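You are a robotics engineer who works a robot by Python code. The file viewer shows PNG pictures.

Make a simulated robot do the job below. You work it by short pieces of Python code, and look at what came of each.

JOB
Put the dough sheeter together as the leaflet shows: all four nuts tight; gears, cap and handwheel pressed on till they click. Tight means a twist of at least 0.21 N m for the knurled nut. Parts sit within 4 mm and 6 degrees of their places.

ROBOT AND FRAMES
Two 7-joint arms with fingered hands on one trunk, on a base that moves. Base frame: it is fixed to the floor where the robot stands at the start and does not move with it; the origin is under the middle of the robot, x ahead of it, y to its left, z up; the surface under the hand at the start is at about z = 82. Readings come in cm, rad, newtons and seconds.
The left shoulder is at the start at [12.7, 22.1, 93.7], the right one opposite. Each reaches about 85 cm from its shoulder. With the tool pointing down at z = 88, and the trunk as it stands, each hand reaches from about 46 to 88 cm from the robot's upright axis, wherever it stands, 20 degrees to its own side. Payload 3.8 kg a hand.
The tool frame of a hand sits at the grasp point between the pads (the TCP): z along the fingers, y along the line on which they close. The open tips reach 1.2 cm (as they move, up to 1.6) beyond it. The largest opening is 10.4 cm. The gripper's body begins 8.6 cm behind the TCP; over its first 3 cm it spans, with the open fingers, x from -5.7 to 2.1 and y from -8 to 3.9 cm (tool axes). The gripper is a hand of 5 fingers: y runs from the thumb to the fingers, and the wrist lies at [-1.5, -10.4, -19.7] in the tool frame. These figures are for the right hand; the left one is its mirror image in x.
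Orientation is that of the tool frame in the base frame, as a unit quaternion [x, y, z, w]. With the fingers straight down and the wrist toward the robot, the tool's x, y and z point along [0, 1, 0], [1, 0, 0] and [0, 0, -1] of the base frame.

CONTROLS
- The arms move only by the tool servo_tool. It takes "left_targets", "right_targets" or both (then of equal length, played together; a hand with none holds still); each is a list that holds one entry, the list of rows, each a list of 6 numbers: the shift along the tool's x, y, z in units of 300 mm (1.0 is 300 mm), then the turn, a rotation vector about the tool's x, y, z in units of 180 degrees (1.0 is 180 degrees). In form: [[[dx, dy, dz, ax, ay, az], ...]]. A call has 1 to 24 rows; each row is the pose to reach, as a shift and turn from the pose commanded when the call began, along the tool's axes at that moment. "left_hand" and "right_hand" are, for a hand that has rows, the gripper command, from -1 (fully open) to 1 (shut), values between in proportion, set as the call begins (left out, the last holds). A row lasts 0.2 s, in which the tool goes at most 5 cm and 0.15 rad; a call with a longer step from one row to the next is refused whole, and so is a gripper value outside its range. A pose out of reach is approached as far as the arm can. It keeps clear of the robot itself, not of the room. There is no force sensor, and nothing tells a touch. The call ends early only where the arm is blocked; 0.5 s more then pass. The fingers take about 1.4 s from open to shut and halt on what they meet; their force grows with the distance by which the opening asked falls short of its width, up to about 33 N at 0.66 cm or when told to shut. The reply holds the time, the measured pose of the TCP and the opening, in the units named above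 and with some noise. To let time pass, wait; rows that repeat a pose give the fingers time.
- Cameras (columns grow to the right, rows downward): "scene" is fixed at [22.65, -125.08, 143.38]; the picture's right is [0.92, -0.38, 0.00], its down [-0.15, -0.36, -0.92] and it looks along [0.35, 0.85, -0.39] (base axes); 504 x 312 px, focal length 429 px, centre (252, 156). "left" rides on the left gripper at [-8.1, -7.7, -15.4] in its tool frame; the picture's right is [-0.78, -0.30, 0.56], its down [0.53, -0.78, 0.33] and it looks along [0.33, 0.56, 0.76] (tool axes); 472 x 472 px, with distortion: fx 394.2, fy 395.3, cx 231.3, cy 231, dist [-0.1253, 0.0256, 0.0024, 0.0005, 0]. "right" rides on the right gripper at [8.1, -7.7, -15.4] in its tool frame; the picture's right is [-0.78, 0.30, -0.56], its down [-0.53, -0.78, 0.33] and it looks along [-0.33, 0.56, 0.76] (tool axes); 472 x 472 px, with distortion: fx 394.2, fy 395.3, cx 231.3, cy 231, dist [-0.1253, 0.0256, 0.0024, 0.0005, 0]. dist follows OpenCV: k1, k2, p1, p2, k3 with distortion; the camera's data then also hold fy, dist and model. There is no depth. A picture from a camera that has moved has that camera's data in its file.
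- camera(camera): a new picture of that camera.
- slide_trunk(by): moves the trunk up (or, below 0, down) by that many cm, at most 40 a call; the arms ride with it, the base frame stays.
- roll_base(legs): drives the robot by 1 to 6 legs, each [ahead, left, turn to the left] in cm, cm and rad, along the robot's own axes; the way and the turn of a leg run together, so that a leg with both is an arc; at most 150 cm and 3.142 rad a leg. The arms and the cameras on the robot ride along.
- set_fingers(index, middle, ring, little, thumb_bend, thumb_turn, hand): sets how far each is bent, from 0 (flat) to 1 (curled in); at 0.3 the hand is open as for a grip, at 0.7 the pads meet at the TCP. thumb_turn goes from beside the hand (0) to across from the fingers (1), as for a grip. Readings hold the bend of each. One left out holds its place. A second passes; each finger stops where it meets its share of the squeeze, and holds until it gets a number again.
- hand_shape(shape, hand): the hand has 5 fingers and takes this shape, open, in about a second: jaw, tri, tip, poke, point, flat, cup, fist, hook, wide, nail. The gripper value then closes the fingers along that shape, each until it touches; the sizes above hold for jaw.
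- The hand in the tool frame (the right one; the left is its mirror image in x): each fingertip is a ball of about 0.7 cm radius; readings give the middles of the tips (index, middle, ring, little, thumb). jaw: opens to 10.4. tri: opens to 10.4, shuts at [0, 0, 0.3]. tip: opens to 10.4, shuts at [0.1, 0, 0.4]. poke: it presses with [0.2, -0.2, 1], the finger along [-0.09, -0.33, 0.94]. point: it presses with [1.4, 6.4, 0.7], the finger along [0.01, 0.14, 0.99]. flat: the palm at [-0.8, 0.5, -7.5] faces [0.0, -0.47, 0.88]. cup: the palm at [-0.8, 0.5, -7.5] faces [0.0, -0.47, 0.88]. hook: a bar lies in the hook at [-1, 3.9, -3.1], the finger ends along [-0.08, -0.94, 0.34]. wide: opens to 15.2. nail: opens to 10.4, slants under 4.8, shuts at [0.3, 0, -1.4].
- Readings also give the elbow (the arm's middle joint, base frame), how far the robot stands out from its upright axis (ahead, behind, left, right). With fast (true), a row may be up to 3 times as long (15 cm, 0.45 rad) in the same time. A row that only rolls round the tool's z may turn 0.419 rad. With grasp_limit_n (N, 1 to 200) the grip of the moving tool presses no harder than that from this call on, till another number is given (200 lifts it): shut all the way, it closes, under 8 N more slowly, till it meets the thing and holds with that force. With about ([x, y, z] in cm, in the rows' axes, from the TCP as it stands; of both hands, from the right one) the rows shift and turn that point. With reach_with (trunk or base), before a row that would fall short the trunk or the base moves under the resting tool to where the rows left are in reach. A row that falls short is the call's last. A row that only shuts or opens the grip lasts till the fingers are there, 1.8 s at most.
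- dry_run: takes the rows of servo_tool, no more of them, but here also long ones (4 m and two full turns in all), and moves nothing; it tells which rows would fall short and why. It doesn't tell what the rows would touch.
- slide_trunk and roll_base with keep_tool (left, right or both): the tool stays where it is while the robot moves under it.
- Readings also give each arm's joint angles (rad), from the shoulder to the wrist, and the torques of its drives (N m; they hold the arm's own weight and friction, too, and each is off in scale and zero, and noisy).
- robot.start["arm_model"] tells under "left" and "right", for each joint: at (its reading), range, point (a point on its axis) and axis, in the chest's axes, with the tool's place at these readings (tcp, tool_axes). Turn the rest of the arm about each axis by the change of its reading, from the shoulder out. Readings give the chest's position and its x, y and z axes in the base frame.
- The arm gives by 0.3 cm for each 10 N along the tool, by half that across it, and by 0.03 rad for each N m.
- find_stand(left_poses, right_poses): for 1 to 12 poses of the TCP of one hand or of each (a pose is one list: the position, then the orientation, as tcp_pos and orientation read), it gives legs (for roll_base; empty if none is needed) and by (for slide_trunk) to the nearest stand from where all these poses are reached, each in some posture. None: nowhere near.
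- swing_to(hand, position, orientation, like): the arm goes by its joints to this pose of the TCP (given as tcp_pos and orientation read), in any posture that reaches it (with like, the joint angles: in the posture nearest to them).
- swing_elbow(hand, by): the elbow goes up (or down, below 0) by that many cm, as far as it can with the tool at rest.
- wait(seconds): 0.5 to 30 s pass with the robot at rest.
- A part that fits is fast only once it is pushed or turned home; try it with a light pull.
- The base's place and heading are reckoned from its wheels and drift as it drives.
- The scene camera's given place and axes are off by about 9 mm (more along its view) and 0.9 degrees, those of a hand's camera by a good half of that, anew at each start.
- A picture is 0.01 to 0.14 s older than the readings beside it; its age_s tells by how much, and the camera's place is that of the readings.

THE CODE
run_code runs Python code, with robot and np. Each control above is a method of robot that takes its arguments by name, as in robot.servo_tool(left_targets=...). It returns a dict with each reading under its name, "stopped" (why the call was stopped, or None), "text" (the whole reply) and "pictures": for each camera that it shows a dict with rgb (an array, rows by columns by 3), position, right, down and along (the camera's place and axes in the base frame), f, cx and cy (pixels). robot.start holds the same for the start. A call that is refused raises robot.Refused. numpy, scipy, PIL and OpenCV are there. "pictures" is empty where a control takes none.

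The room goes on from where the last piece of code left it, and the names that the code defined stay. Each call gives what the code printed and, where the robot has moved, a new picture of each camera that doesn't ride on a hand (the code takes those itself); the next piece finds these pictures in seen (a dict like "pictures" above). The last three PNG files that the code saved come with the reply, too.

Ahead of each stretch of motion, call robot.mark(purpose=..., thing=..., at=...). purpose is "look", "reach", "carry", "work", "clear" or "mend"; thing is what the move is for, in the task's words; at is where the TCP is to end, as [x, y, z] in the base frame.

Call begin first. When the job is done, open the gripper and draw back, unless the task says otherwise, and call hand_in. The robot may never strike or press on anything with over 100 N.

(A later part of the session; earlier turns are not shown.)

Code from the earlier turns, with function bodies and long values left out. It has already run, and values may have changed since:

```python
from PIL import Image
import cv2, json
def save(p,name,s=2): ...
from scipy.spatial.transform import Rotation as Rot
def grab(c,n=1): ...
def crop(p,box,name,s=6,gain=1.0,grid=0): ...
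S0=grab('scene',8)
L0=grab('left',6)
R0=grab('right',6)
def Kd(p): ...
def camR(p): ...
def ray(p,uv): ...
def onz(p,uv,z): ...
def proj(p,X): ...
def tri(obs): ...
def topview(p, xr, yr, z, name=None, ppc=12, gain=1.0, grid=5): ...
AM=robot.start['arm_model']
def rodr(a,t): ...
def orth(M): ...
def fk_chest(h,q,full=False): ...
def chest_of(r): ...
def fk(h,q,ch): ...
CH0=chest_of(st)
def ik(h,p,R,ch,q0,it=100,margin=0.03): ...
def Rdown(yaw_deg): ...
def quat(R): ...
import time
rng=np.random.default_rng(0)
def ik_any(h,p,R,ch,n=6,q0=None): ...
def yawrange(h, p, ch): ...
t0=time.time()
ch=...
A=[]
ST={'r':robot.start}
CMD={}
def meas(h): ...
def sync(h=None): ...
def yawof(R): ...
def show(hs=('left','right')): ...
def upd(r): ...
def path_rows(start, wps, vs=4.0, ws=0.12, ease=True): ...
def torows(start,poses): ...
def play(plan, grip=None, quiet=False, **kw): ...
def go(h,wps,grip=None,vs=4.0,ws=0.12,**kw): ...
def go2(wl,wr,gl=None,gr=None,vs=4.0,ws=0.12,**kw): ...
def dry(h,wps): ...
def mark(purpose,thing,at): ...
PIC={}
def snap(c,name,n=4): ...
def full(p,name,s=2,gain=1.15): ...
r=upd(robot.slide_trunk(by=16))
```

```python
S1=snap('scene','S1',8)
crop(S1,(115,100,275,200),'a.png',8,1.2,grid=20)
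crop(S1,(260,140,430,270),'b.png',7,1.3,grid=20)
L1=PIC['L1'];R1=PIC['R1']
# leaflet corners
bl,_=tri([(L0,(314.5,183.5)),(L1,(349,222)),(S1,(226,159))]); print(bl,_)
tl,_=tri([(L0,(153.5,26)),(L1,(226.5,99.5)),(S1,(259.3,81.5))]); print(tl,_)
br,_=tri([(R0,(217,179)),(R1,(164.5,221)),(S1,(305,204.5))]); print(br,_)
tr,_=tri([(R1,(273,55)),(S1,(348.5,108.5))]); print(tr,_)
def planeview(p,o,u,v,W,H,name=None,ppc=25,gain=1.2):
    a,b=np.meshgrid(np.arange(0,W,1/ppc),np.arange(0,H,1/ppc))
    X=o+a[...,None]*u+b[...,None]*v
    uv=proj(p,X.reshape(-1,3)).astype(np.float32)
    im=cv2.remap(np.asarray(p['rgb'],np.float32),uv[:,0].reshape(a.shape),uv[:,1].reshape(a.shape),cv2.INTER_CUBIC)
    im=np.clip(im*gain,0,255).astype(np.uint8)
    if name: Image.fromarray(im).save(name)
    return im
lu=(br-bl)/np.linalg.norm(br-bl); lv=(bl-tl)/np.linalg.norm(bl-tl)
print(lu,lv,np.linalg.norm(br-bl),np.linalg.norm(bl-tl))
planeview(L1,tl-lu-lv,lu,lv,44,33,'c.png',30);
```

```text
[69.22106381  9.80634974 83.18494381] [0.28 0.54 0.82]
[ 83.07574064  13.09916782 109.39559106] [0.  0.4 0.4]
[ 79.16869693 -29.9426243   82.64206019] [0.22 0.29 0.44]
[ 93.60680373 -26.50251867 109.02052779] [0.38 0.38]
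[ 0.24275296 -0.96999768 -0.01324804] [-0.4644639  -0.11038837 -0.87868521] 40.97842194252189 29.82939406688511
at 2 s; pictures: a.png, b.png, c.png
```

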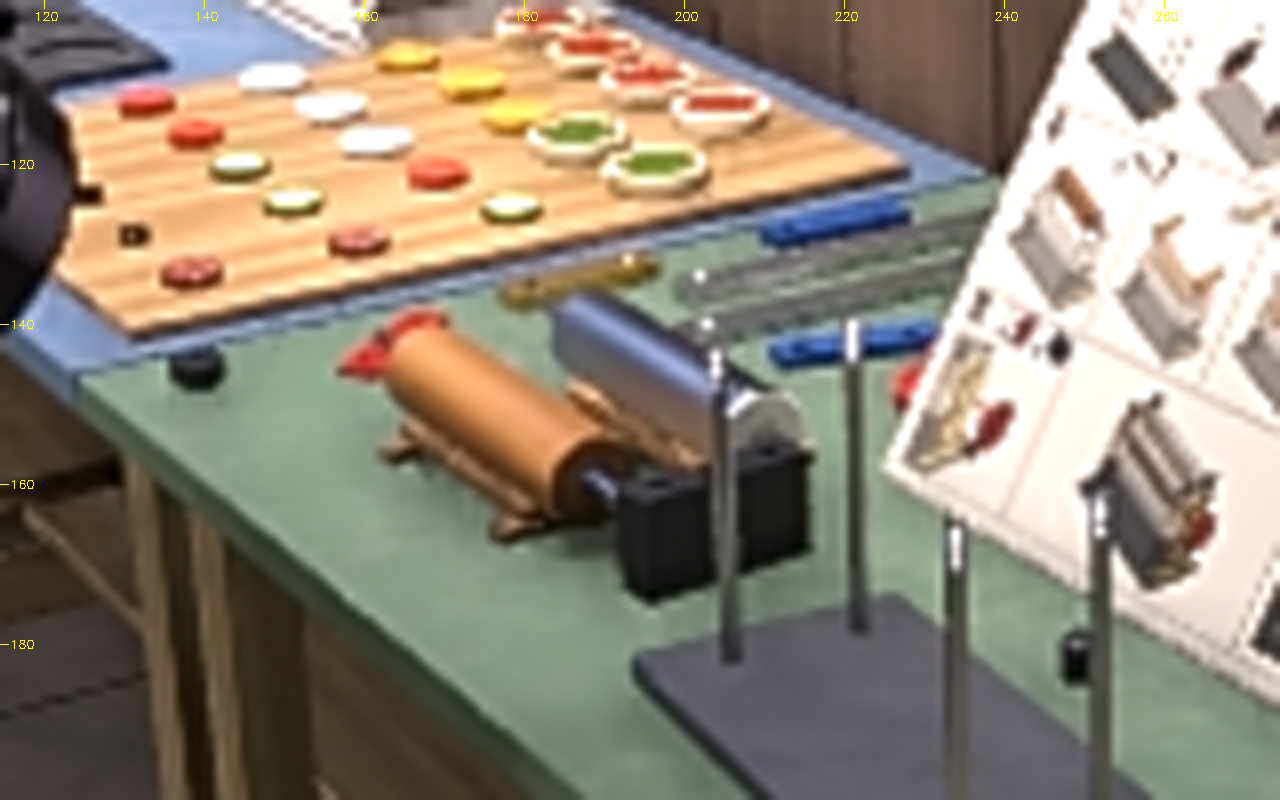

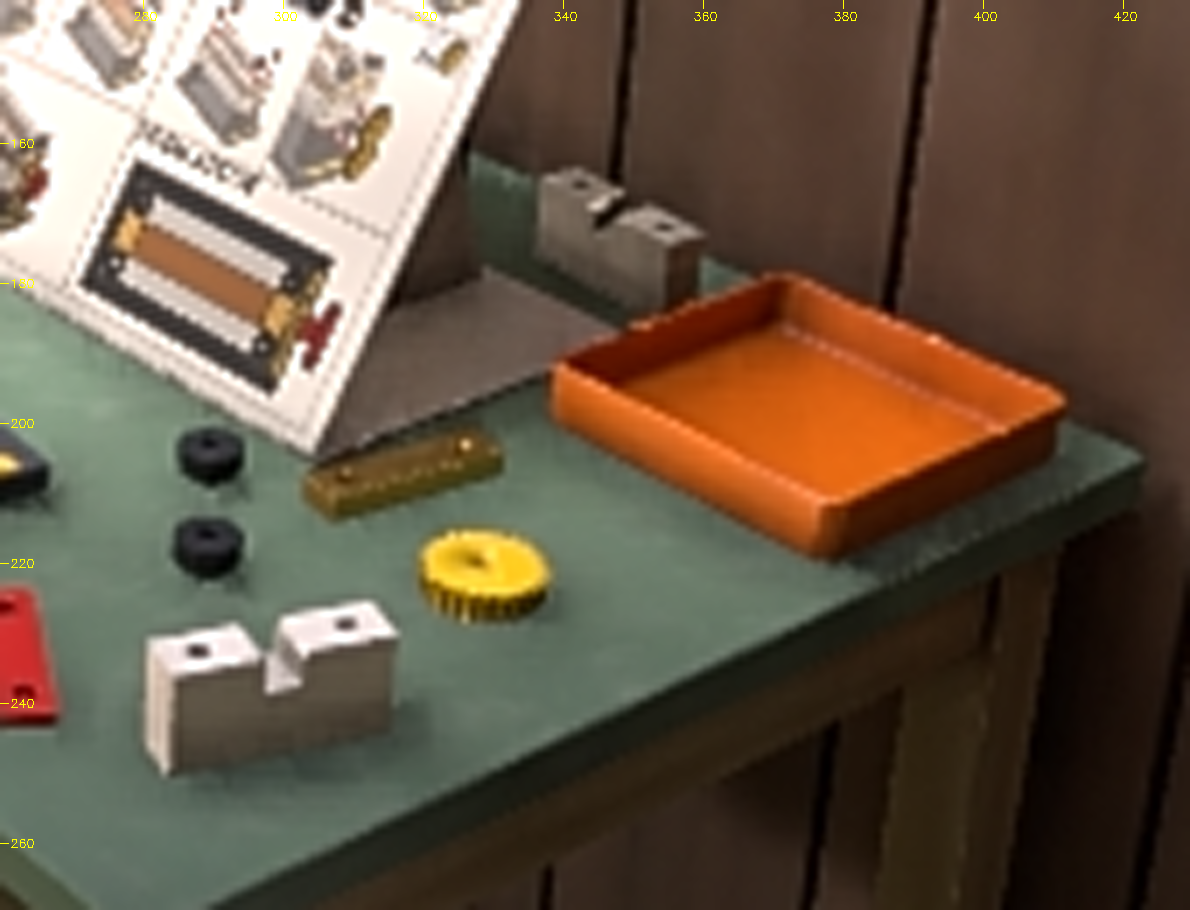

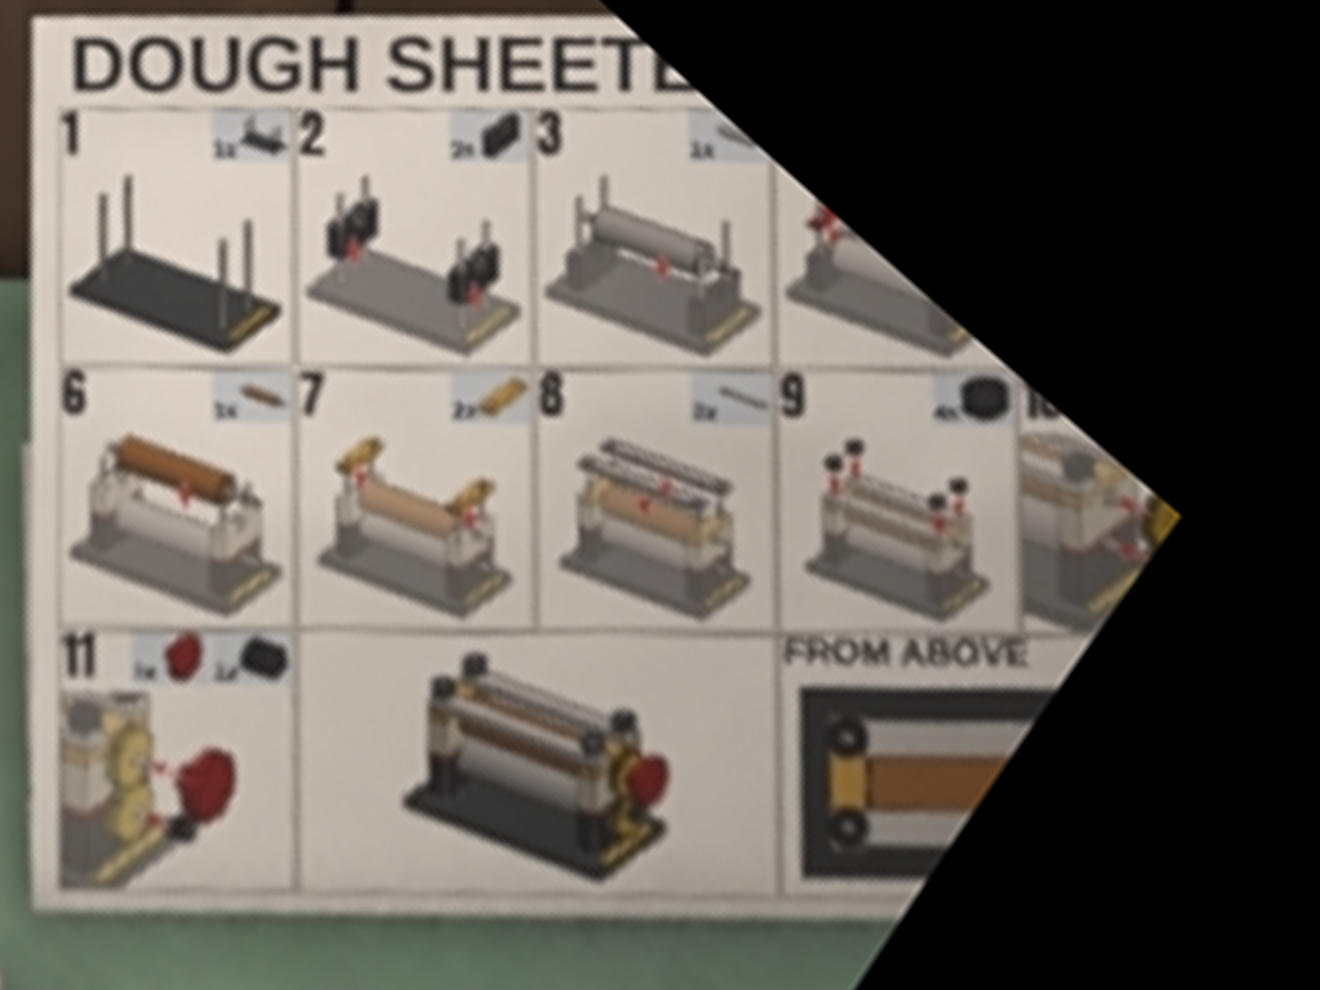

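```python
crop(S1,(0,170,330,312),'a.png',4,1.8,grid=20)
for nm,uv in [('front right',(279,276)),('back right',(422.5,205)),('front left',(124,146)),('back left',(238,121.5))]:
    print(nm,onz(S1,uv,82).round(1))
print('light2 top',onz(S1,(342,165.5),87),onz(S1,(355,171.5),87))
print('light1 top',onz(S1,(287.3,232),87),onz(S1,(308.7,228),87))
print(tri([(S1,(287.3,232)),(R1,(228,342))]),tri([(S1,(308.7,228)),(R1,(241,310.5))]))
topview(L1,(35,105),(-20,70),82,'b.png',13,1.2)
topview(R1,(35,105),(-65,10),82,'c.png',13,1.3);
```

```text
front right [ 58.  -55.7  82. ]
back right [110.7 -42.7  82. ]
front left [36.4 39.3 82. ]
back left [88.8 51.1 82. ]
light2 top [ 98.24346383 -19.02101219  87.        ] [ 99.40435002 -24.52678124  87.        ]
light1 top [ 64.08232227 -47.31760472  87.        ] [ 69.69588101 -47.72865967  87.        ]
(array([ 65.09230958, -46.05913093,  86.19850521]), array([0.35, 0.35])) (array([ 70.75387092, -46.50068829,  86.23754253]), array([0.33, 0.33]))
at 2 s; pictures: a.png, b.png, c.png
```

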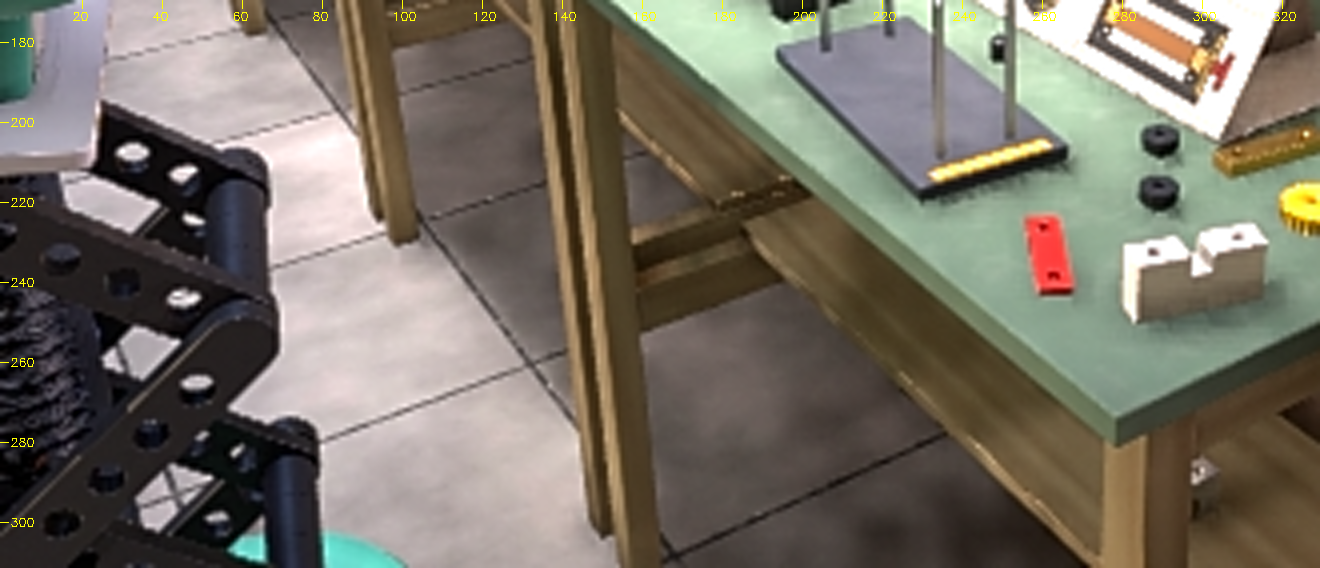

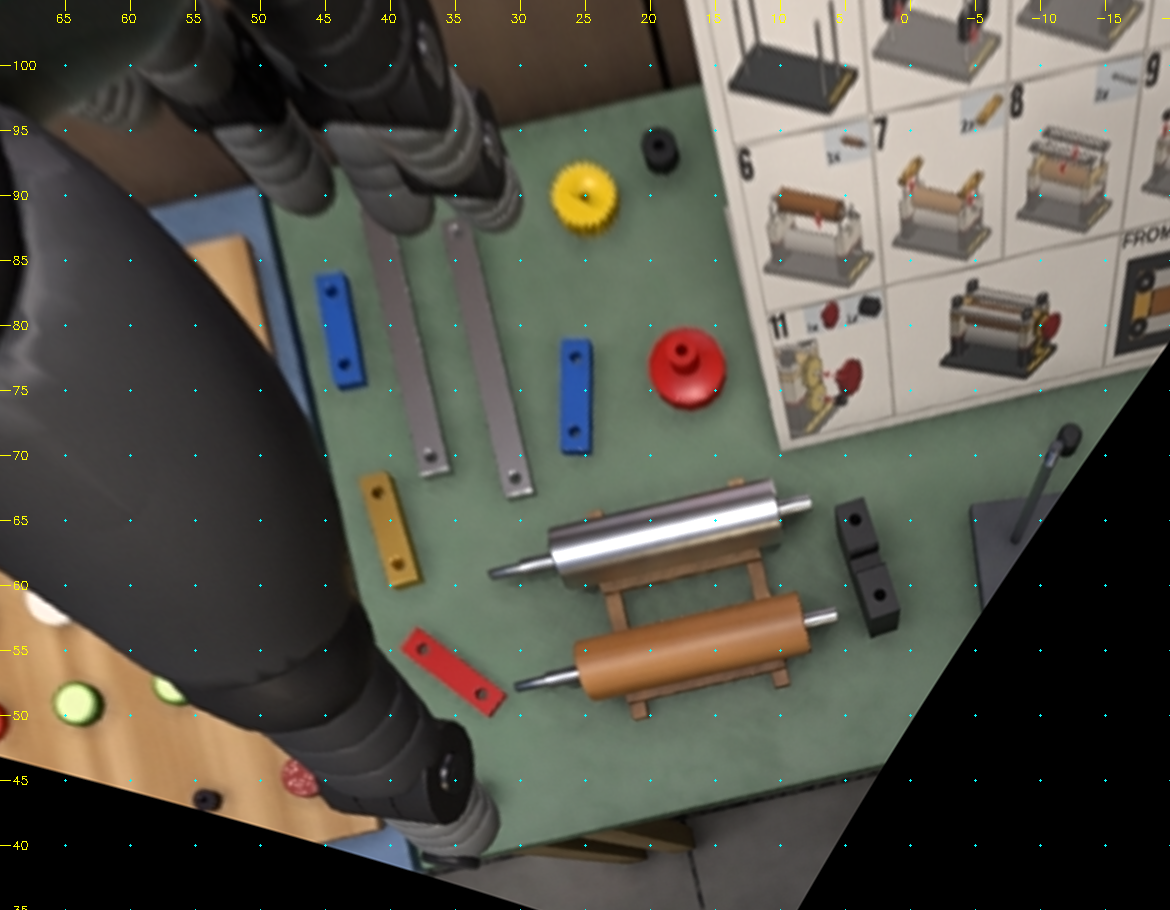

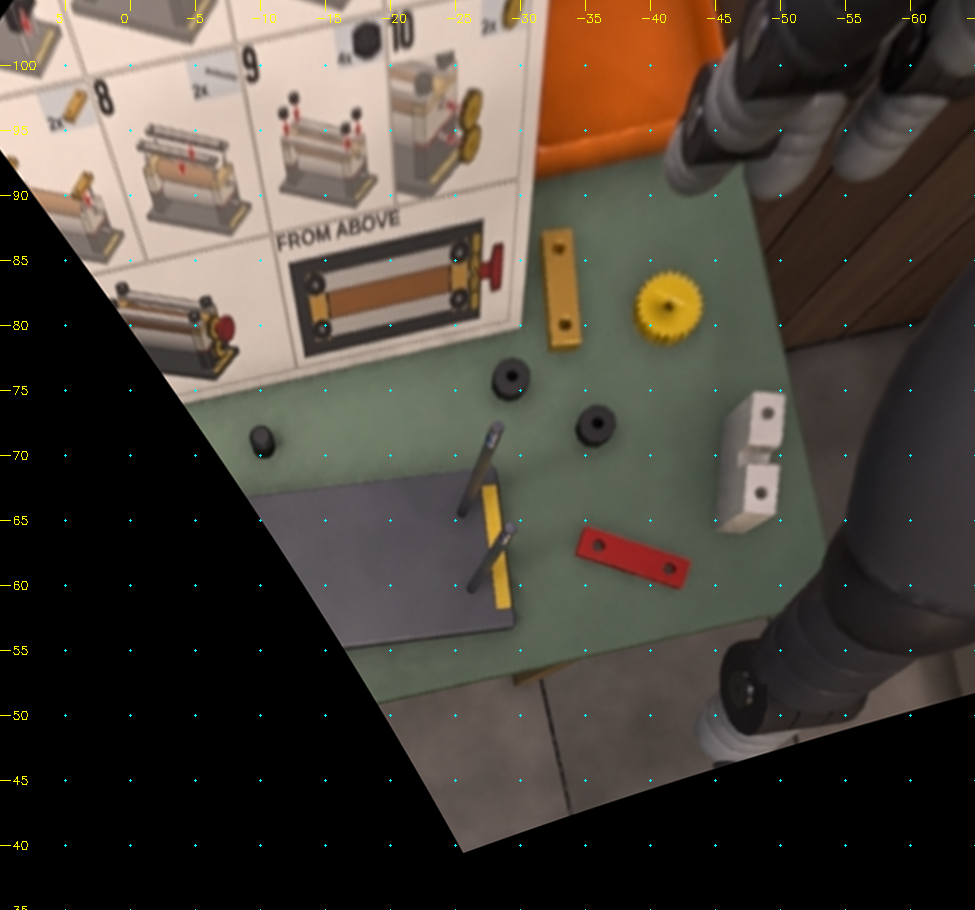

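```python
crop(S1,(270,260,350,312),'a.png',14,2.2,grid=10)
crop(L0,(200,180,400,380),'b.png',6,1.2,grid=20)
planeview(R1,tl-lu-lv,lu,lv,44,33,'c.png',30,1.3);
for z in (20,30,40): print(z,onz(S1,(300,290),z),onz(S1,(100,311),z))
```

```text
20 [97.87134243  2.66907672 20.        ] [17.97031666 22.33361981 20.        ]
30 [91.77462154 -7.68503875 30.        ] [18.34960693 10.38568499 30.        ]
40 [ 85.67790064 -18.03915422  40.        ] [18.7288972  -1.56224983 40.        ]
at 2 s; pictures: a.png, b.png, c.png
```

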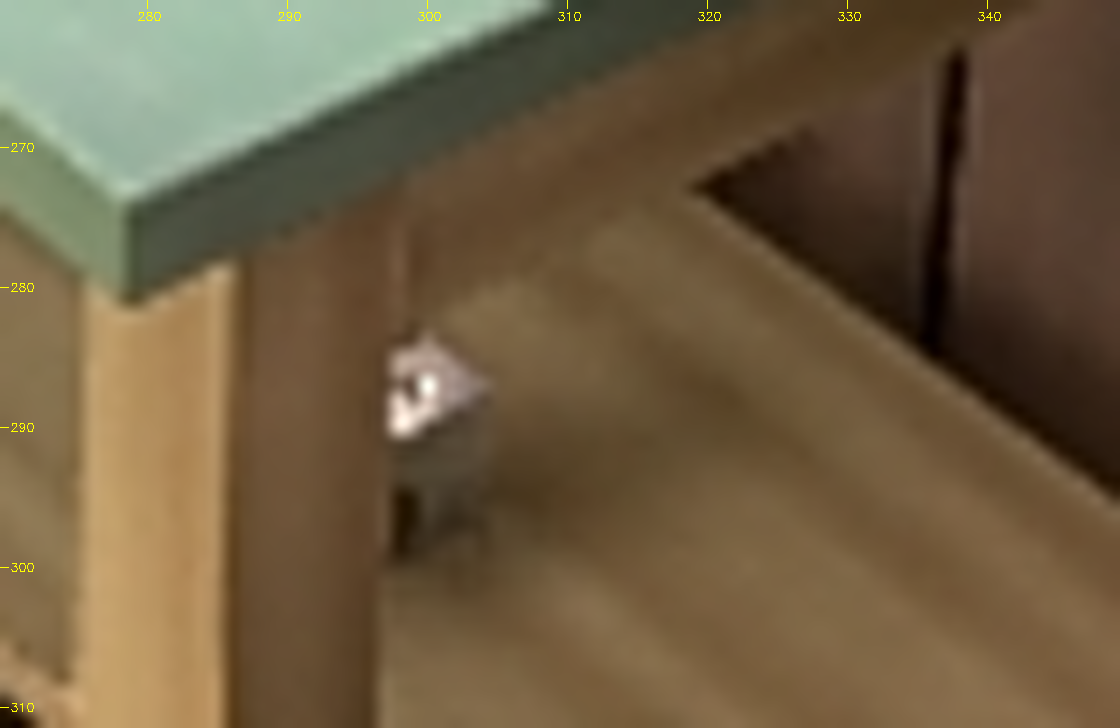

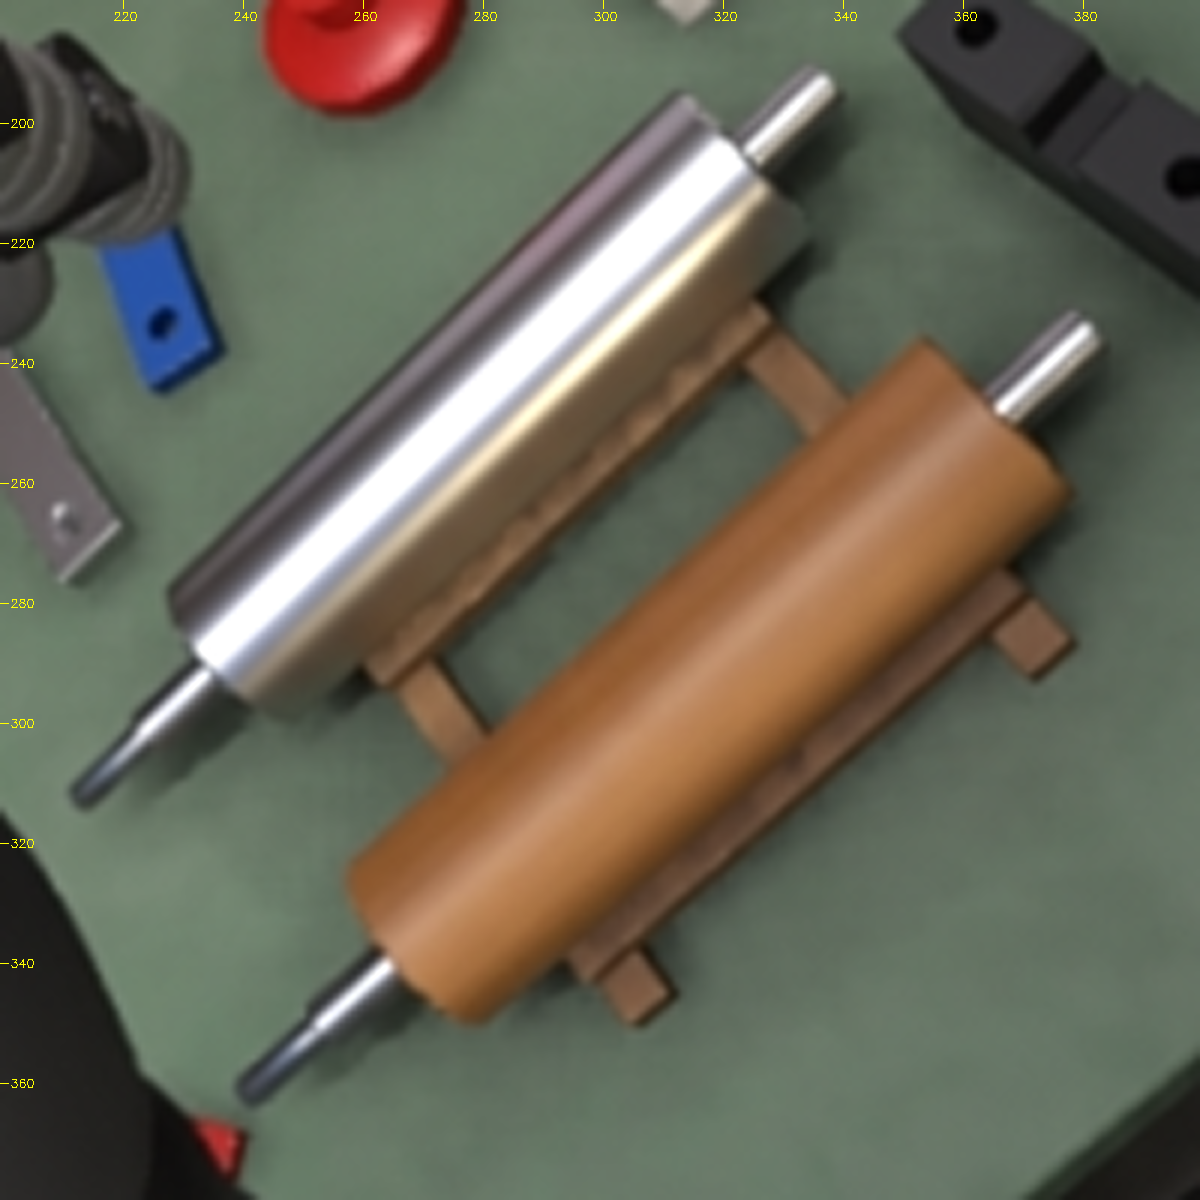

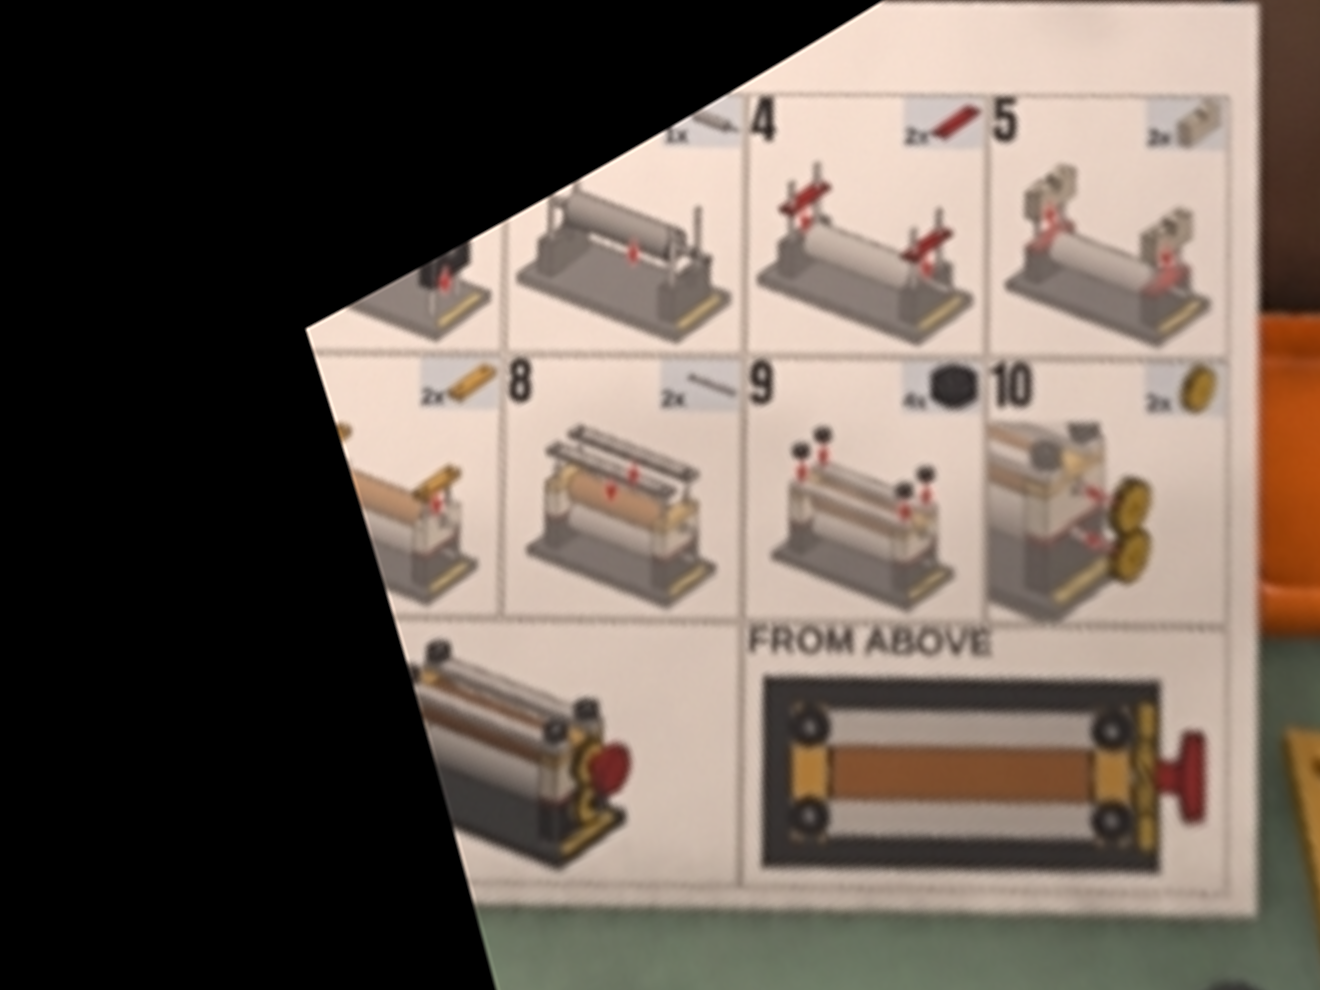

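```python
def onplane(p,uv,n,d):
    v=ray(p,uv)[0]; o=np.array(p['position']); n=np.array(n,float); return o+v*(d-n@o)/(n@v)
for y in (-12,-8,0,8,12):
    print(y,[onplane(S1,uv,(0,1,0),y).round(1) for uv in [(69,250),(67,215),(80,282),(30,195)]])
print('S0',[onplane(S0,uv,(0,1,0),y).round(1) for y in (-10,0,10) for uv in [(82,275),(90,285)]])
TH=np.radians(12.8); U=np.array([np.cos(TH),np.sin(TH),0]); V=np.array([-np.sin(TH),np.cos(TH),0]); Z=np.array([0,0,1.])
def W(u,v,z): return u*U+v*V+z*Z
def T(p): p=np.array(p); return np.stack([p@U,p@V,p[...,2]],-1)
print('shelf front-left corner',onplane(S1,(185,227),V,24).round(1),T(onplane(S1,(185,227),V,24)).round(1))
print('leg foot',T(onz(S1,(151,303),0)).round(1))
print('stand base corner',T(onz(S1,(328,177.5),82.3)).round(1),T(onz(S1,(347,186.5),82.3)).round(1),T(onz(S1,(305,204.5),82.3)).round(1))
print('tray',[T(onz(S1,uv,84.8)).round(1) for uv in [(338,192),(371,178),(412,196),(377,212)]])
print('leaflet',[T(x).round(1) for x in (bl,tl,br,tr)])
print('light2',[T(onz(S1,uv,86.8)).round(1) for uv in [(342,165.5),(355,171.5)]],'light1',[T(onz(S1,uv,86.8)).round(1) for uv in [(287.3,232),(308.7,228)]],[T(onz(R1,uv,86.8)).round(1) for uv in [(228,342),(241,310.5)]])
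```

```text
-12 [array([ 13.8, -12. ,  72.5]), array([ 15. , -12. ,  83.5]), array([ 15.1, -12. ,  61. ]), array([  7.3, -12. ,  91.2])]
-8 [array([13.5, -8. , 70. ]), array([14.8, -8. , 81.4]), array([14.8, -8. , 58.1]), array([ 6.8, -8. , 89.4])]
0 [array([12.9, -0. , 65. ]), array([14.2,  0. , 77.2]), array([14.3,  0. , 52.2]), array([ 5.7,  0. , 85.7])]
8 [array([12.3,  8. , 59.9]), array([13.7,  8. , 73. ]), array([13.7,  8. , 46.4]), array([ 4.6,  8. , 82. ])]
12 [array([12. , 12. , 57.4]), array([13.4, 12. , 70.8]), array([13.5, 12. , 43.5]), array([ 4.1, 12. , 80.2])]
S0 [array([ 15.8, -10. ,  61.8]), array([ 17.5, -10. ,  57.6]), array([15.2,  0. , 54.7]), array([17. ,  0. , 50.2]), array([14.6, 10. , 47.6]), array([16.6, 10. , 42.7])]
shelf front-left corner [57.9 37.8 40.6] [64.9 24.  40.6]
leg foot [48.5 32.5  0. ]
stand base corner [ 88.7 -37.3  82.3] [ 88.9 -45.5  82.3] [ 70.3 -46.5  82.3]
tray [array([ 80.2, -49.8,  84.8]), array([ 95.7, -49.1,  84.8]), array([ 95.9, -64. ,  84.8]), array([ 80.3, -64.2,  84.8])]
leaflet [array([69.7, -5.8, 83.2]), array([ 83.9,  -5.6, 109.4]), array([ 70.6, -46.7,  82.6]), array([ 85.4, -46.6, 109. ])]
light2 [array([ 91.9, -40. ,  86.8]), array([ 91.8, -45.7,  86.8])] light1 [array([ 52.2, -60.1,  86.8]), array([ 57.6, -61.8,  86.8])] [array([ 53.4, -59.2,  86.8]), array([ 58.8, -60.9,  86.8])]
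at 2 s; pictures: none, as the robot has not moved
```

```python
def roll_to(u,v,head=TH,**kw):
    x,y,h=ST['r']['robot x, y, heading']
    d=W(u,v,0)[:2]-[x,y]; d=np.array([[np.cos(h),np.sin(h)],[-np.sin(h),np.cos(h)]])@d; w=head-h
    if abs(w)>1e-3:
        M=np.array([[np.sin(w),-(1-np.cos(w))],[1-np.cos(w),np.sin(w)]])/w; d=np.linalg.solve(M,d)
    r=upd(robot.roll_base(legs=[[float(d[0]),float(d[1]),float(w)]],**kw)); sync()
    print(r['stopped'],r['robot x, y, heading'],T(np.r_[r['robot x, y, heading'][:2],0]).round(1),r['chest position']); show()
mark('reach','dark bearing blocks',W(64,-48,122))
roll_to(11,-22)
print(ST['r']['text'])
full(snap('left','L2'),'a.png'); full(snap('right','R2'),'b.png')
```

```text
None [15.37, -19.15, 0.227] [ 10.7 -22.1   0. ] [17.28, -18.58, 113.65]
left p [ 56.11   2.62 130.69] d [0. 0. 0.] drot [0. 0. 0.] yaw 12.9 z [ 0. -0. -1.] w 10.39 q [ 2.29  0.59 -1.09  1.59  1.5  -2.01  0.96] elb [33.39, 22.29, 127.98]
right p [ 73.01 -32.45 122.17] d [0. 0. 0.] drot [0. 0. 0.] yaw 12.8 z [ 0. -0. -1.] w 10.35 q [ 1.93  0.89 -0.95  1.62 -1.84  1.84 -2.54] elb [49.42, -55.51, 118.9]
t 4.9 stopped None
t: 4.9
left_tcp_pos: [56.11, 2.62, 130.69]
left_orientation: [0.623, 0.782, 0.0, 0.002]
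left_gripper_width: 10.39
left_shape: jaw
left_bend: [0.3, 0.3, 0.3, 0.3, 0.3, 0.97]
left_fingertips: [[-0.61, 5.84, 0.32], [1.17, 5.87, 0.39], [2.77, 5.99, 0.01], [4.38, 5.71, -1.92], [0.02, -5.87, 0.25]]
left_joint angles: [2.292, 0.593, -1.086, 1.59, 1.501, -2.007, 0.965]
left_joint torques: [11.1, -0.75, 4.84, -2.72, -0.63, 0.46, 0.07]
left_elbow: [33.39, 22.29, 127.98]
right_tcp_pos: [73.01, -32.45, 122.17]
right_orientation: [0.624, 0.782, 0.0, 0.002]
right_gripper_width: 10.35
right_shape: jaw
right_bend: [0.3, 0.3, 0.3, 0.3, 0.3, 0.97]
right_fingertips: [[0.65, 5.8, 0.27], [-1.12, 5.86, 0.39], [-2.76, 5.86, 0.01], [-4.36, 5.73, -1.89], [0.01, -5.92, 0.25]]
right_joint angles: [1.932, 0.888, -0.951, 1.618, -1.845, 1.838, -2.538]
right_joint torques: [14.32, -2.77, 5.54, -0.57, -0.5, -0.48, -0.03]
right_elbow: [49.42, -55.51, 118.9]
trunk travel left (down, up): [-21.0, 24.7]
robot x, y, heading: [15.37, -19.15, 0.227]
stands out: [60.6, 36.4, 44.1, 51.0]
chest position: [17.28, -18.58, 113.65]
chest axes: [[0.9623, 0.2203, -0.1594], [-0.2232, 0.9748, -0.0005], [0.1553, 0.0361, 0.9872]]
at 5 s; pictures: scene, a.png, b.png
```

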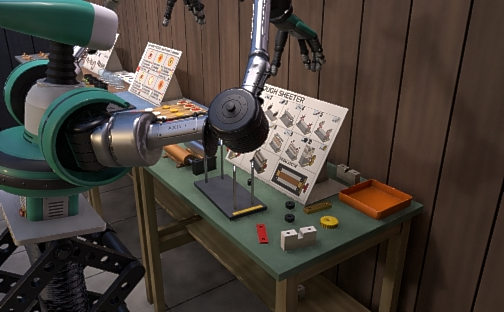

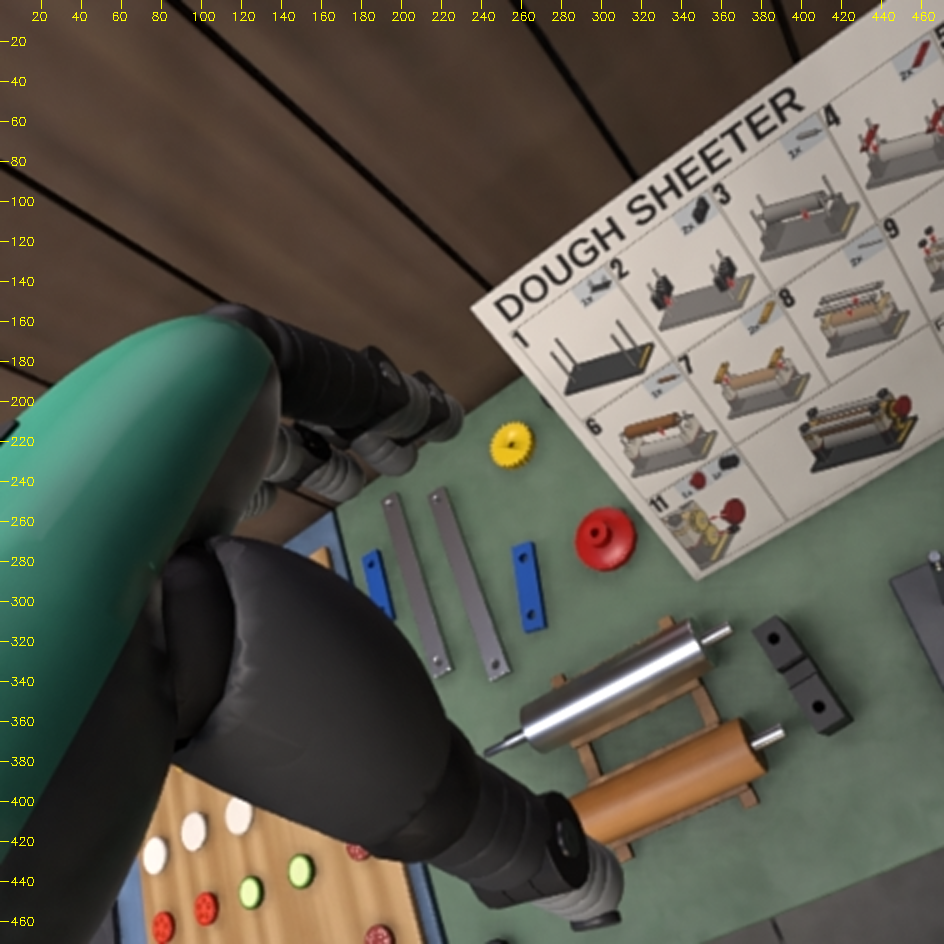

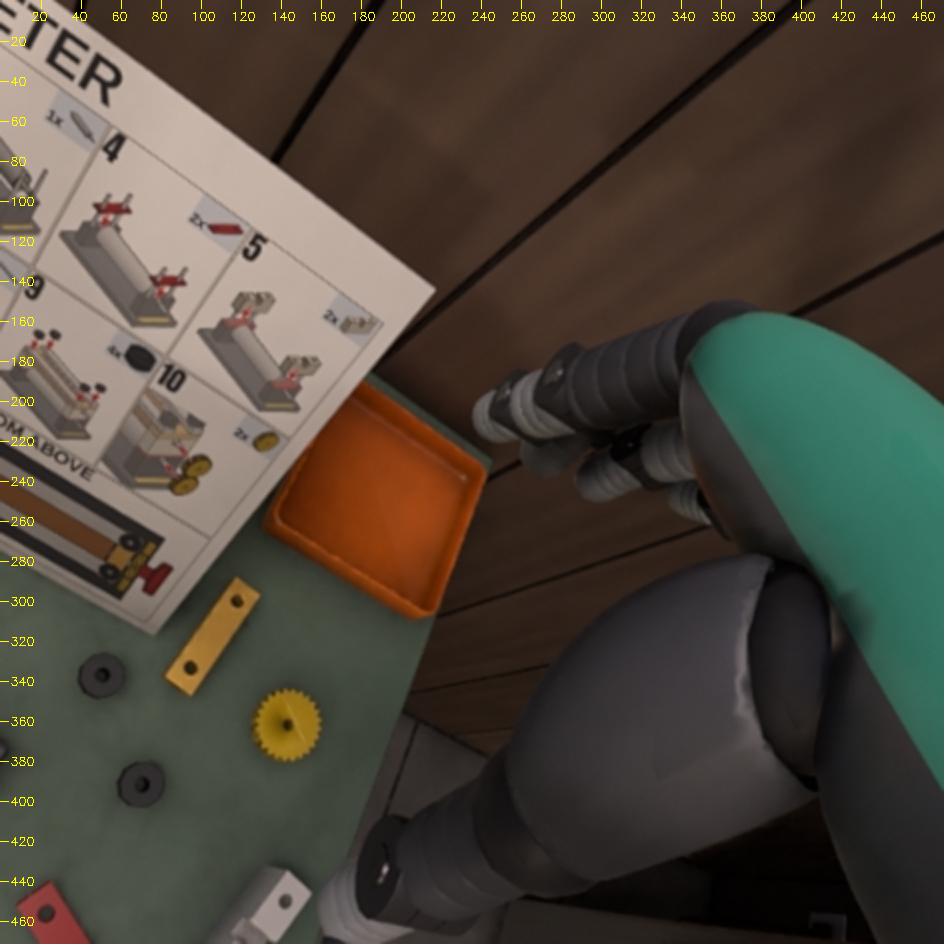

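```python
def cam_in_tool(p):
    h=p['cam']; r=p['rd']; t=np.array(r[h+'_tcp_pos']); R=Rot.from_quat(r[h+'_orientation']).as_matrix()
    return R.T@(np.array(p['position'])-t), R.T@camR(p)
HE={}
for h,names in [('left',['L0','L1','L2']),('right',['R0','R1','R2'])]:
    cs=[cam_in_tool(PIC[n]) for n in names]
    print(h,[c[0].round(3) for c in cs],[Rot.from_matrix(cs[0][1].T@c[1]).magnitude().round(4) for c in cs])
    HE[h]=(np.mean([c[0] for c in cs],0),orth(np.mean([c[1] for c in cs],0)))
def vcam(h,p,R):
    c=dict(PIC['R0' if h=='right' else 'L0']); c['position']=np.array(p)+R@HE[h][0]; M=R@HE[h][1]
    c['right'],c['down'],c['along']=M[:,0],M[:,1],M[:,2]; return c
def Rt(yaw,pitch=0,roll=0):
    # yaw in table frame; pitch>0: fingers tip forward (toward tool +y); roll>0: fingers tip toward tool +x
    return Rdown(yaw+np.degrees(TH))@Rot.from_euler('x',-pitch,degrees=True).as_matrix()@Rot.from_euler('y',roll,degrees=True).as_matrix()
def hidden_by_leaflet(o,X):
    o=T(o);X=T(X); s=np.linspace(0,1,60)[:,None]; P=o+(X-o)*s
    d=P[:,0]-(70.2+(P[:,2]-82.8)*0.55)
    k=np.where(np.sign(d[1:])!=np.sign(d[:-1]))[0]
    return any((-48<P[i,1]<-4.5) and P[i,2]<110.5 for i in k)
ch=chest_of(ST['r']); q0=np.array(ST['r']['right_joint angles'])
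tg=[W(93,-42,85),W(93,-28,85),W(93,-14,85)]
res=[]
for i in range(6000):
    p=W(rng.uniform(70,92),rng.uniform(-72,-40),rng.uniform(98,128)); a=(rng.uniform(0,60),rng.uniform(0,40),rng.uniform(-10,35)); R=Rt(*a)
    c=vcam('right',p,R); uv=proj(c,tg)
    if not((uv>15).all() and (uv[:,0]<235).all() and (uv[:,1]<400).all()): continue
    if any(hidden_by_leaflet(c['position'],x) for x in tg): continue
    q,e=ik('right',p,R,ch,q0,it=40,margin=0.08)
    if e<2e-3: res.append((np.linalg.norm(q-q0),T(p).round(1),np.round(a),T(c['position']).round(1),q.round(2)))
res.sort(key=lambda x:x[0])
for x in res[:10]: print(x)
```

```text
Traceback (most recent call last):
  File "code13", line 8, in <module>
    print(h,[c[0].round(3) for c in cs],[Rot.from_matrix(cs[0][1].T@c[1]).magnitude().round(4) for c in cs])
                                         ^^^^^^^^^^^^^^^^^^^^^^^^^^^^^^^^^^^^^^^^^^^^^^^^^^
AttributeError: 'float' object has no attribute 'round'
at 5 s; pictures: none, as the robot has not moved
```

```python
HE={}
for h,names in [('left',['L0','L1','L2']),('right',['R0','R1','R2'])]:
    cs=[cam_in_tool(PIC[n]) for n in names]
    print(h,[c[0].round(3) for c in cs],[round(Rot.from_matrix(cs[0][1].T@c[1]).magnitude(),4) for c in cs])
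    HE[h]=(np.mean([c[0] for c in cs],0),orth(np.mean([c[1] for c in cs],0)))
def vcam(h,p,R):
    c=dict(PIC['R0' if h=='right' else 'L0']); c['position']=np.array(p)+R@HE[h][0]; M=R@HE[h][1]
    c['right'],c['down'],c['along']=M[:,0],M[:,1],M[:,2]; return c
def Rt(yaw,pitch=0,roll=0):
    # yaw in table frame; pitch>0: fingers tip forward (toward tool +y); roll>0: fingers tip toward tool +x
    return Rdown(yaw+np.degrees(TH))@Rot.from_euler('x',-pitch,degrees=True).as_matrix()@Rot.from_euler('y',roll,degrees=True).as_matrix()
def hidden_by_leaflet(o,X):
    o=T(o);X=T(X); s=np.linspace(0,1,60)[:,None]; P=o+(X-o)*s
    d=P[:,0]-(70.2+(P[:,2]-82.8)*0.55)
    k=np.where(np.sign(d[1:])!=np.sign(d[:-1]))[0]
    return any((-48<P[i,1]<-4.5) and P[i,2]<110.5 for i in k)
ch=chest_of(ST['r']); q0=np.array(ST['r']['right_joint angles'])
tg=[W(93,-42,85),W(93,-28,85),W(93,-14,85)]
res=[]
for i in range(6000):
    p=W(rng.uniform(70,92),rng.uniform(-72,-40),rng.uniform(98,128)); a=(rng.uniform(0,60),rng.uniform(0,40),rng.uniform(-10,35)); R=Rt(*a)
    c=vcam('right',p,R); uv=proj(c,tg)
    if not((uv>15).all() and (uv[:,0]<235).all() and (uv[:,1]<400).all()): continue
    if any(hidden_by_leaflet(c['position'],x) for x in tg): continue
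    q,e=ik('right',p,R,ch,q0,it=40,margin=0.08)
    if e<2e-3: res.append((np.linalg.norm(q-q0),T(p).round(1),np.round(a),T(c['position']).round(1),q.round(2)))
res.sort(key=lambda x:x[0])
for x in res[:10]: print(x)
```

```text
left [array([ -8.112,  -7.628, -15.339]), array([ -8.224,  -7.56 , -15.577]), array([ -8.192,  -7.758, -15.564])] [0.0, 0.0015, 0.0012]
right [array([  8.19,  -7.66, -15.21]), array([  8.218,  -7.492, -15.371]), array([  8.156,  -7.571, -15.304])] [0.0, 0.0026, 0.0026]
at 5 s; pictures: none, as the robot has not moved
```

```python
def viewsearch(h,tg,N=40000,maxik=500):
    ch=chest_of(ST['r']); q0=np.array(ST['r'][h+'_joint angles']); res=[]
    lo=np.array(AM[h]['range'])[:,0]+0.08; hi=np.array(AM[h]['range'])[:,1]-0.08
    for i in range(N):
        q=np.clip(q0+rng.normal(size=7)*0.55,lo,hi); p,R=fk(h,q,ch); t=T(p)
        if t[2]<97 or t[0]>90 or t[0]<45 or (t[2]<120 and -58<t[1]<5 and t[0]>62): continue
        c=vcam(h,p,R); uv=proj(c,tg)
        if h=='left': uv[:,0]=462-uv[:,0]
        ok=(uv>15).all() and (((uv[:,0]<225)&(uv[:,1]<400))|((uv[:,1]<140)&(uv[:,0]<455))).all()
        if not ok or any(hidden_by_leaflet(c['position'],x) for x in tg): continue
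        res.append((round(np.linalg.norm(q-q0),2),t.round(1),T(R[:,2]).round(2),T(R[:,1]).round(2),T(c['position']).round(1),q.round(2)))
    res.sort(key=lambda x:x[0]); return res
for h in ('right','left'):
    res=viewsearch(h,tg,25000); print(h,len(res))
    for x in res[:6]: print(x)
```

```text
right 8
(np.float64(1.45), array([ 69. , -42.2, 123.9]), array([-0.46,  0.74, -0.49]), array([ 0.7 , -0.03, -0.71]), array([ 75.2, -47.8, 140.9]), array([ 2.13,  0.5 , -1.32,  0.55, -1.12,  1.93, -2.22]))
(np.float64(1.45), array([ 68.1, -59. , 101.7]), array([-0.2 ,  0.98, -0.06]), array([ 0.52,  0.05, -0.85]), array([ 74.1, -72.7, 113.2]), array([ 1.22,  0.76, -0.21,  0.73, -1.56,  1.93, -2.17]))
(np.float64(1.48), array([ 75.1, -68.2, 104.4]), array([ 0.25,  0.93, -0.27]), array([ 0.67, -0.37, -0.64]), array([ 71.8, -79.3, 119.3]), array([ 1.61,  1.11, -1.25,  0.79, -0.94,  1.24, -2.27]))
(np.float64(1.48), array([ 75.2, -44.7, 123.6]), array([ 0.17,  0.7 , -0.69]), array([ 0.3 , -0.71, -0.64]), array([ 78.1, -49.3, 141.8]), array([ 2.06,  0.48, -1.01,  0.77, -1.85,  1.93, -1.4 ]))
(np.float64(1.57), array([ 72.7, -63.2, 106.1]), array([ 0.24,  0.91, -0.33]), array([ 0.17, -0.38, -0.91]), array([ 75.6, -75.6, 120.1]), array([ 1.37,  0.74, -0.16,  0.84, -2.02,  1.93, -1.62]))
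(np.float64(1.8), array([ 71.3, -61.4,  98.4]), array([0.23, 0.95, 0.22]), array([ 0.36,  0.13, -0.92]), array([ 72.6, -79.3, 104.6]), array([ 1.23,  1.08, -1.03,  0.83, -0.61,  1.41, -1.94]))
left 24
(np.float64(1.14), array([ 69.2,  -1. , 125.8]), array([-0.12, -0.91, -0.4 ]), array([ 0.37,  0.34, -0.87]), array([ 75.8,   8.4, 141.1]), array([ 2.08,  0.63, -1.14,  0.81,  1.88, -1.93,  1.67]))
(np.float64(1.17), array([ 80.3,  -4.4, 120.8]), array([ 0.21, -0.68, -0.7 ]), array([ 0.5 ,  0.69, -0.53]), array([ 80.2,  -1. , 139.6]), array([ 2.02,  0.42, -1.14,  0.8 ,  1.32, -1.64,  1.66]))
(np.float64(1.19), array([ 78.6,   0.3, 127.4]), array([ 0.13, -0.75, -0.64]), array([ 0.64,  0.56, -0.52]), array([ 77.9,   4.8, 146. ]), array([ 2.14,  0.4 , -1.06,  0.53,  1.39, -1.68,  1.3 ]))
(np.float64(1.21), array([ 69.6,  -6.1, 133.9]), array([-0.19, -0.9 , -0.4 ]), array([ 0.64,  0.2 , -0.75]), array([ 73.8,   3. , 150.2]), array([ 2.19,  0.38, -0.91,  0.51,  1.67, -1.93,  1.38]))
(np.float64(1.23), array([ 71.2, -12.1, 128. ]), array([-0.15, -0.92, -0.37]), array([ 0.61,  0.21, -0.76]), array([ 75.2,  -2.2, 143.9]), array([ 1.84,  0.34, -0.53,  0.93,  1.39, -1.89,  1.64]))
(np.float64(1.23), array([ 71.7,  -1.5, 130.7]), array([-0.1 , -0.95, -0.31]), array([ 0.52,  0.22, -0.82]), array([ 76.1,   9.5, 145.7]), array([ 2.08,  0.46, -0.79,  0.55,  1.59, -1.93,  1.49]))
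at 5 s; pictures: none, as the robot has not moved
```

```python
def Rzy(z,y):
    z=W(*z); z/=np.linalg.norm(z); y=W(*y); y=y-z*(y@z); y/=np.linalg.norm(y); return np.c_[np.cross(y,z),y,z]
def simpath(h,wps,ch=None,q=None,start=None,verbose=True):
    ch=ch or chest_of(ST['r']); q=np.array(ST['r'][h+'_joint angles']) if q is None else q
    worst=0
    for p,R in path_rows(start or CMD[h],wps,4,0.12):
        q,e=ik(h,p,R,ch,q,it=40,margin=0.0); worst=max(worst,e)
    if verbose: print('sim worst %.4f'%worst,'q',q.round(2))
    return q,worst
p=W(75,-66,105); R=Rzy((0.25,0.92,-0.30),(0.67,-0.37,-0.64))
print(proj(vcam('right',p,R),tg)); simpath('right',[(p,R)]); d=dry('right',[(p,R)])
if 'every row is in reach' in d['text']:
    mark('look','strip behind the leaflet, for the second dark block',p)
    go('right',[(p,R)])
    full(snap('right','R3'),'a.png',2,1.6)
```

```text
[[134.3074335  252.53736244]
 [ 85.82373031 304.06722988]
 [ 49.0276177  343.67663321]]
sim worst 0.0001 q [ 1.35  1.08 -0.75  0.93 -1.27  1.3  -2.12]
every row is in reach
right 
NOTE ["right joints allow a turn about the tool's z of: [0.524, -0.698]"]
right p [ 87.88 -47.59 104.93] d [ 0.12  0.15 -0.07] drot [ 0.3 -0.2 -0. ] yaw -17.2 z [ 0.04  0.95 -0.3 ] w 10.36 q [ 1.34  1.07 -0.74  0.92 -1.28  1.31 -2.12] elb [46.77, -59.73, 109.14]
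t 8.3 stopped None
at 8 s; pictures: scene, a.png
```

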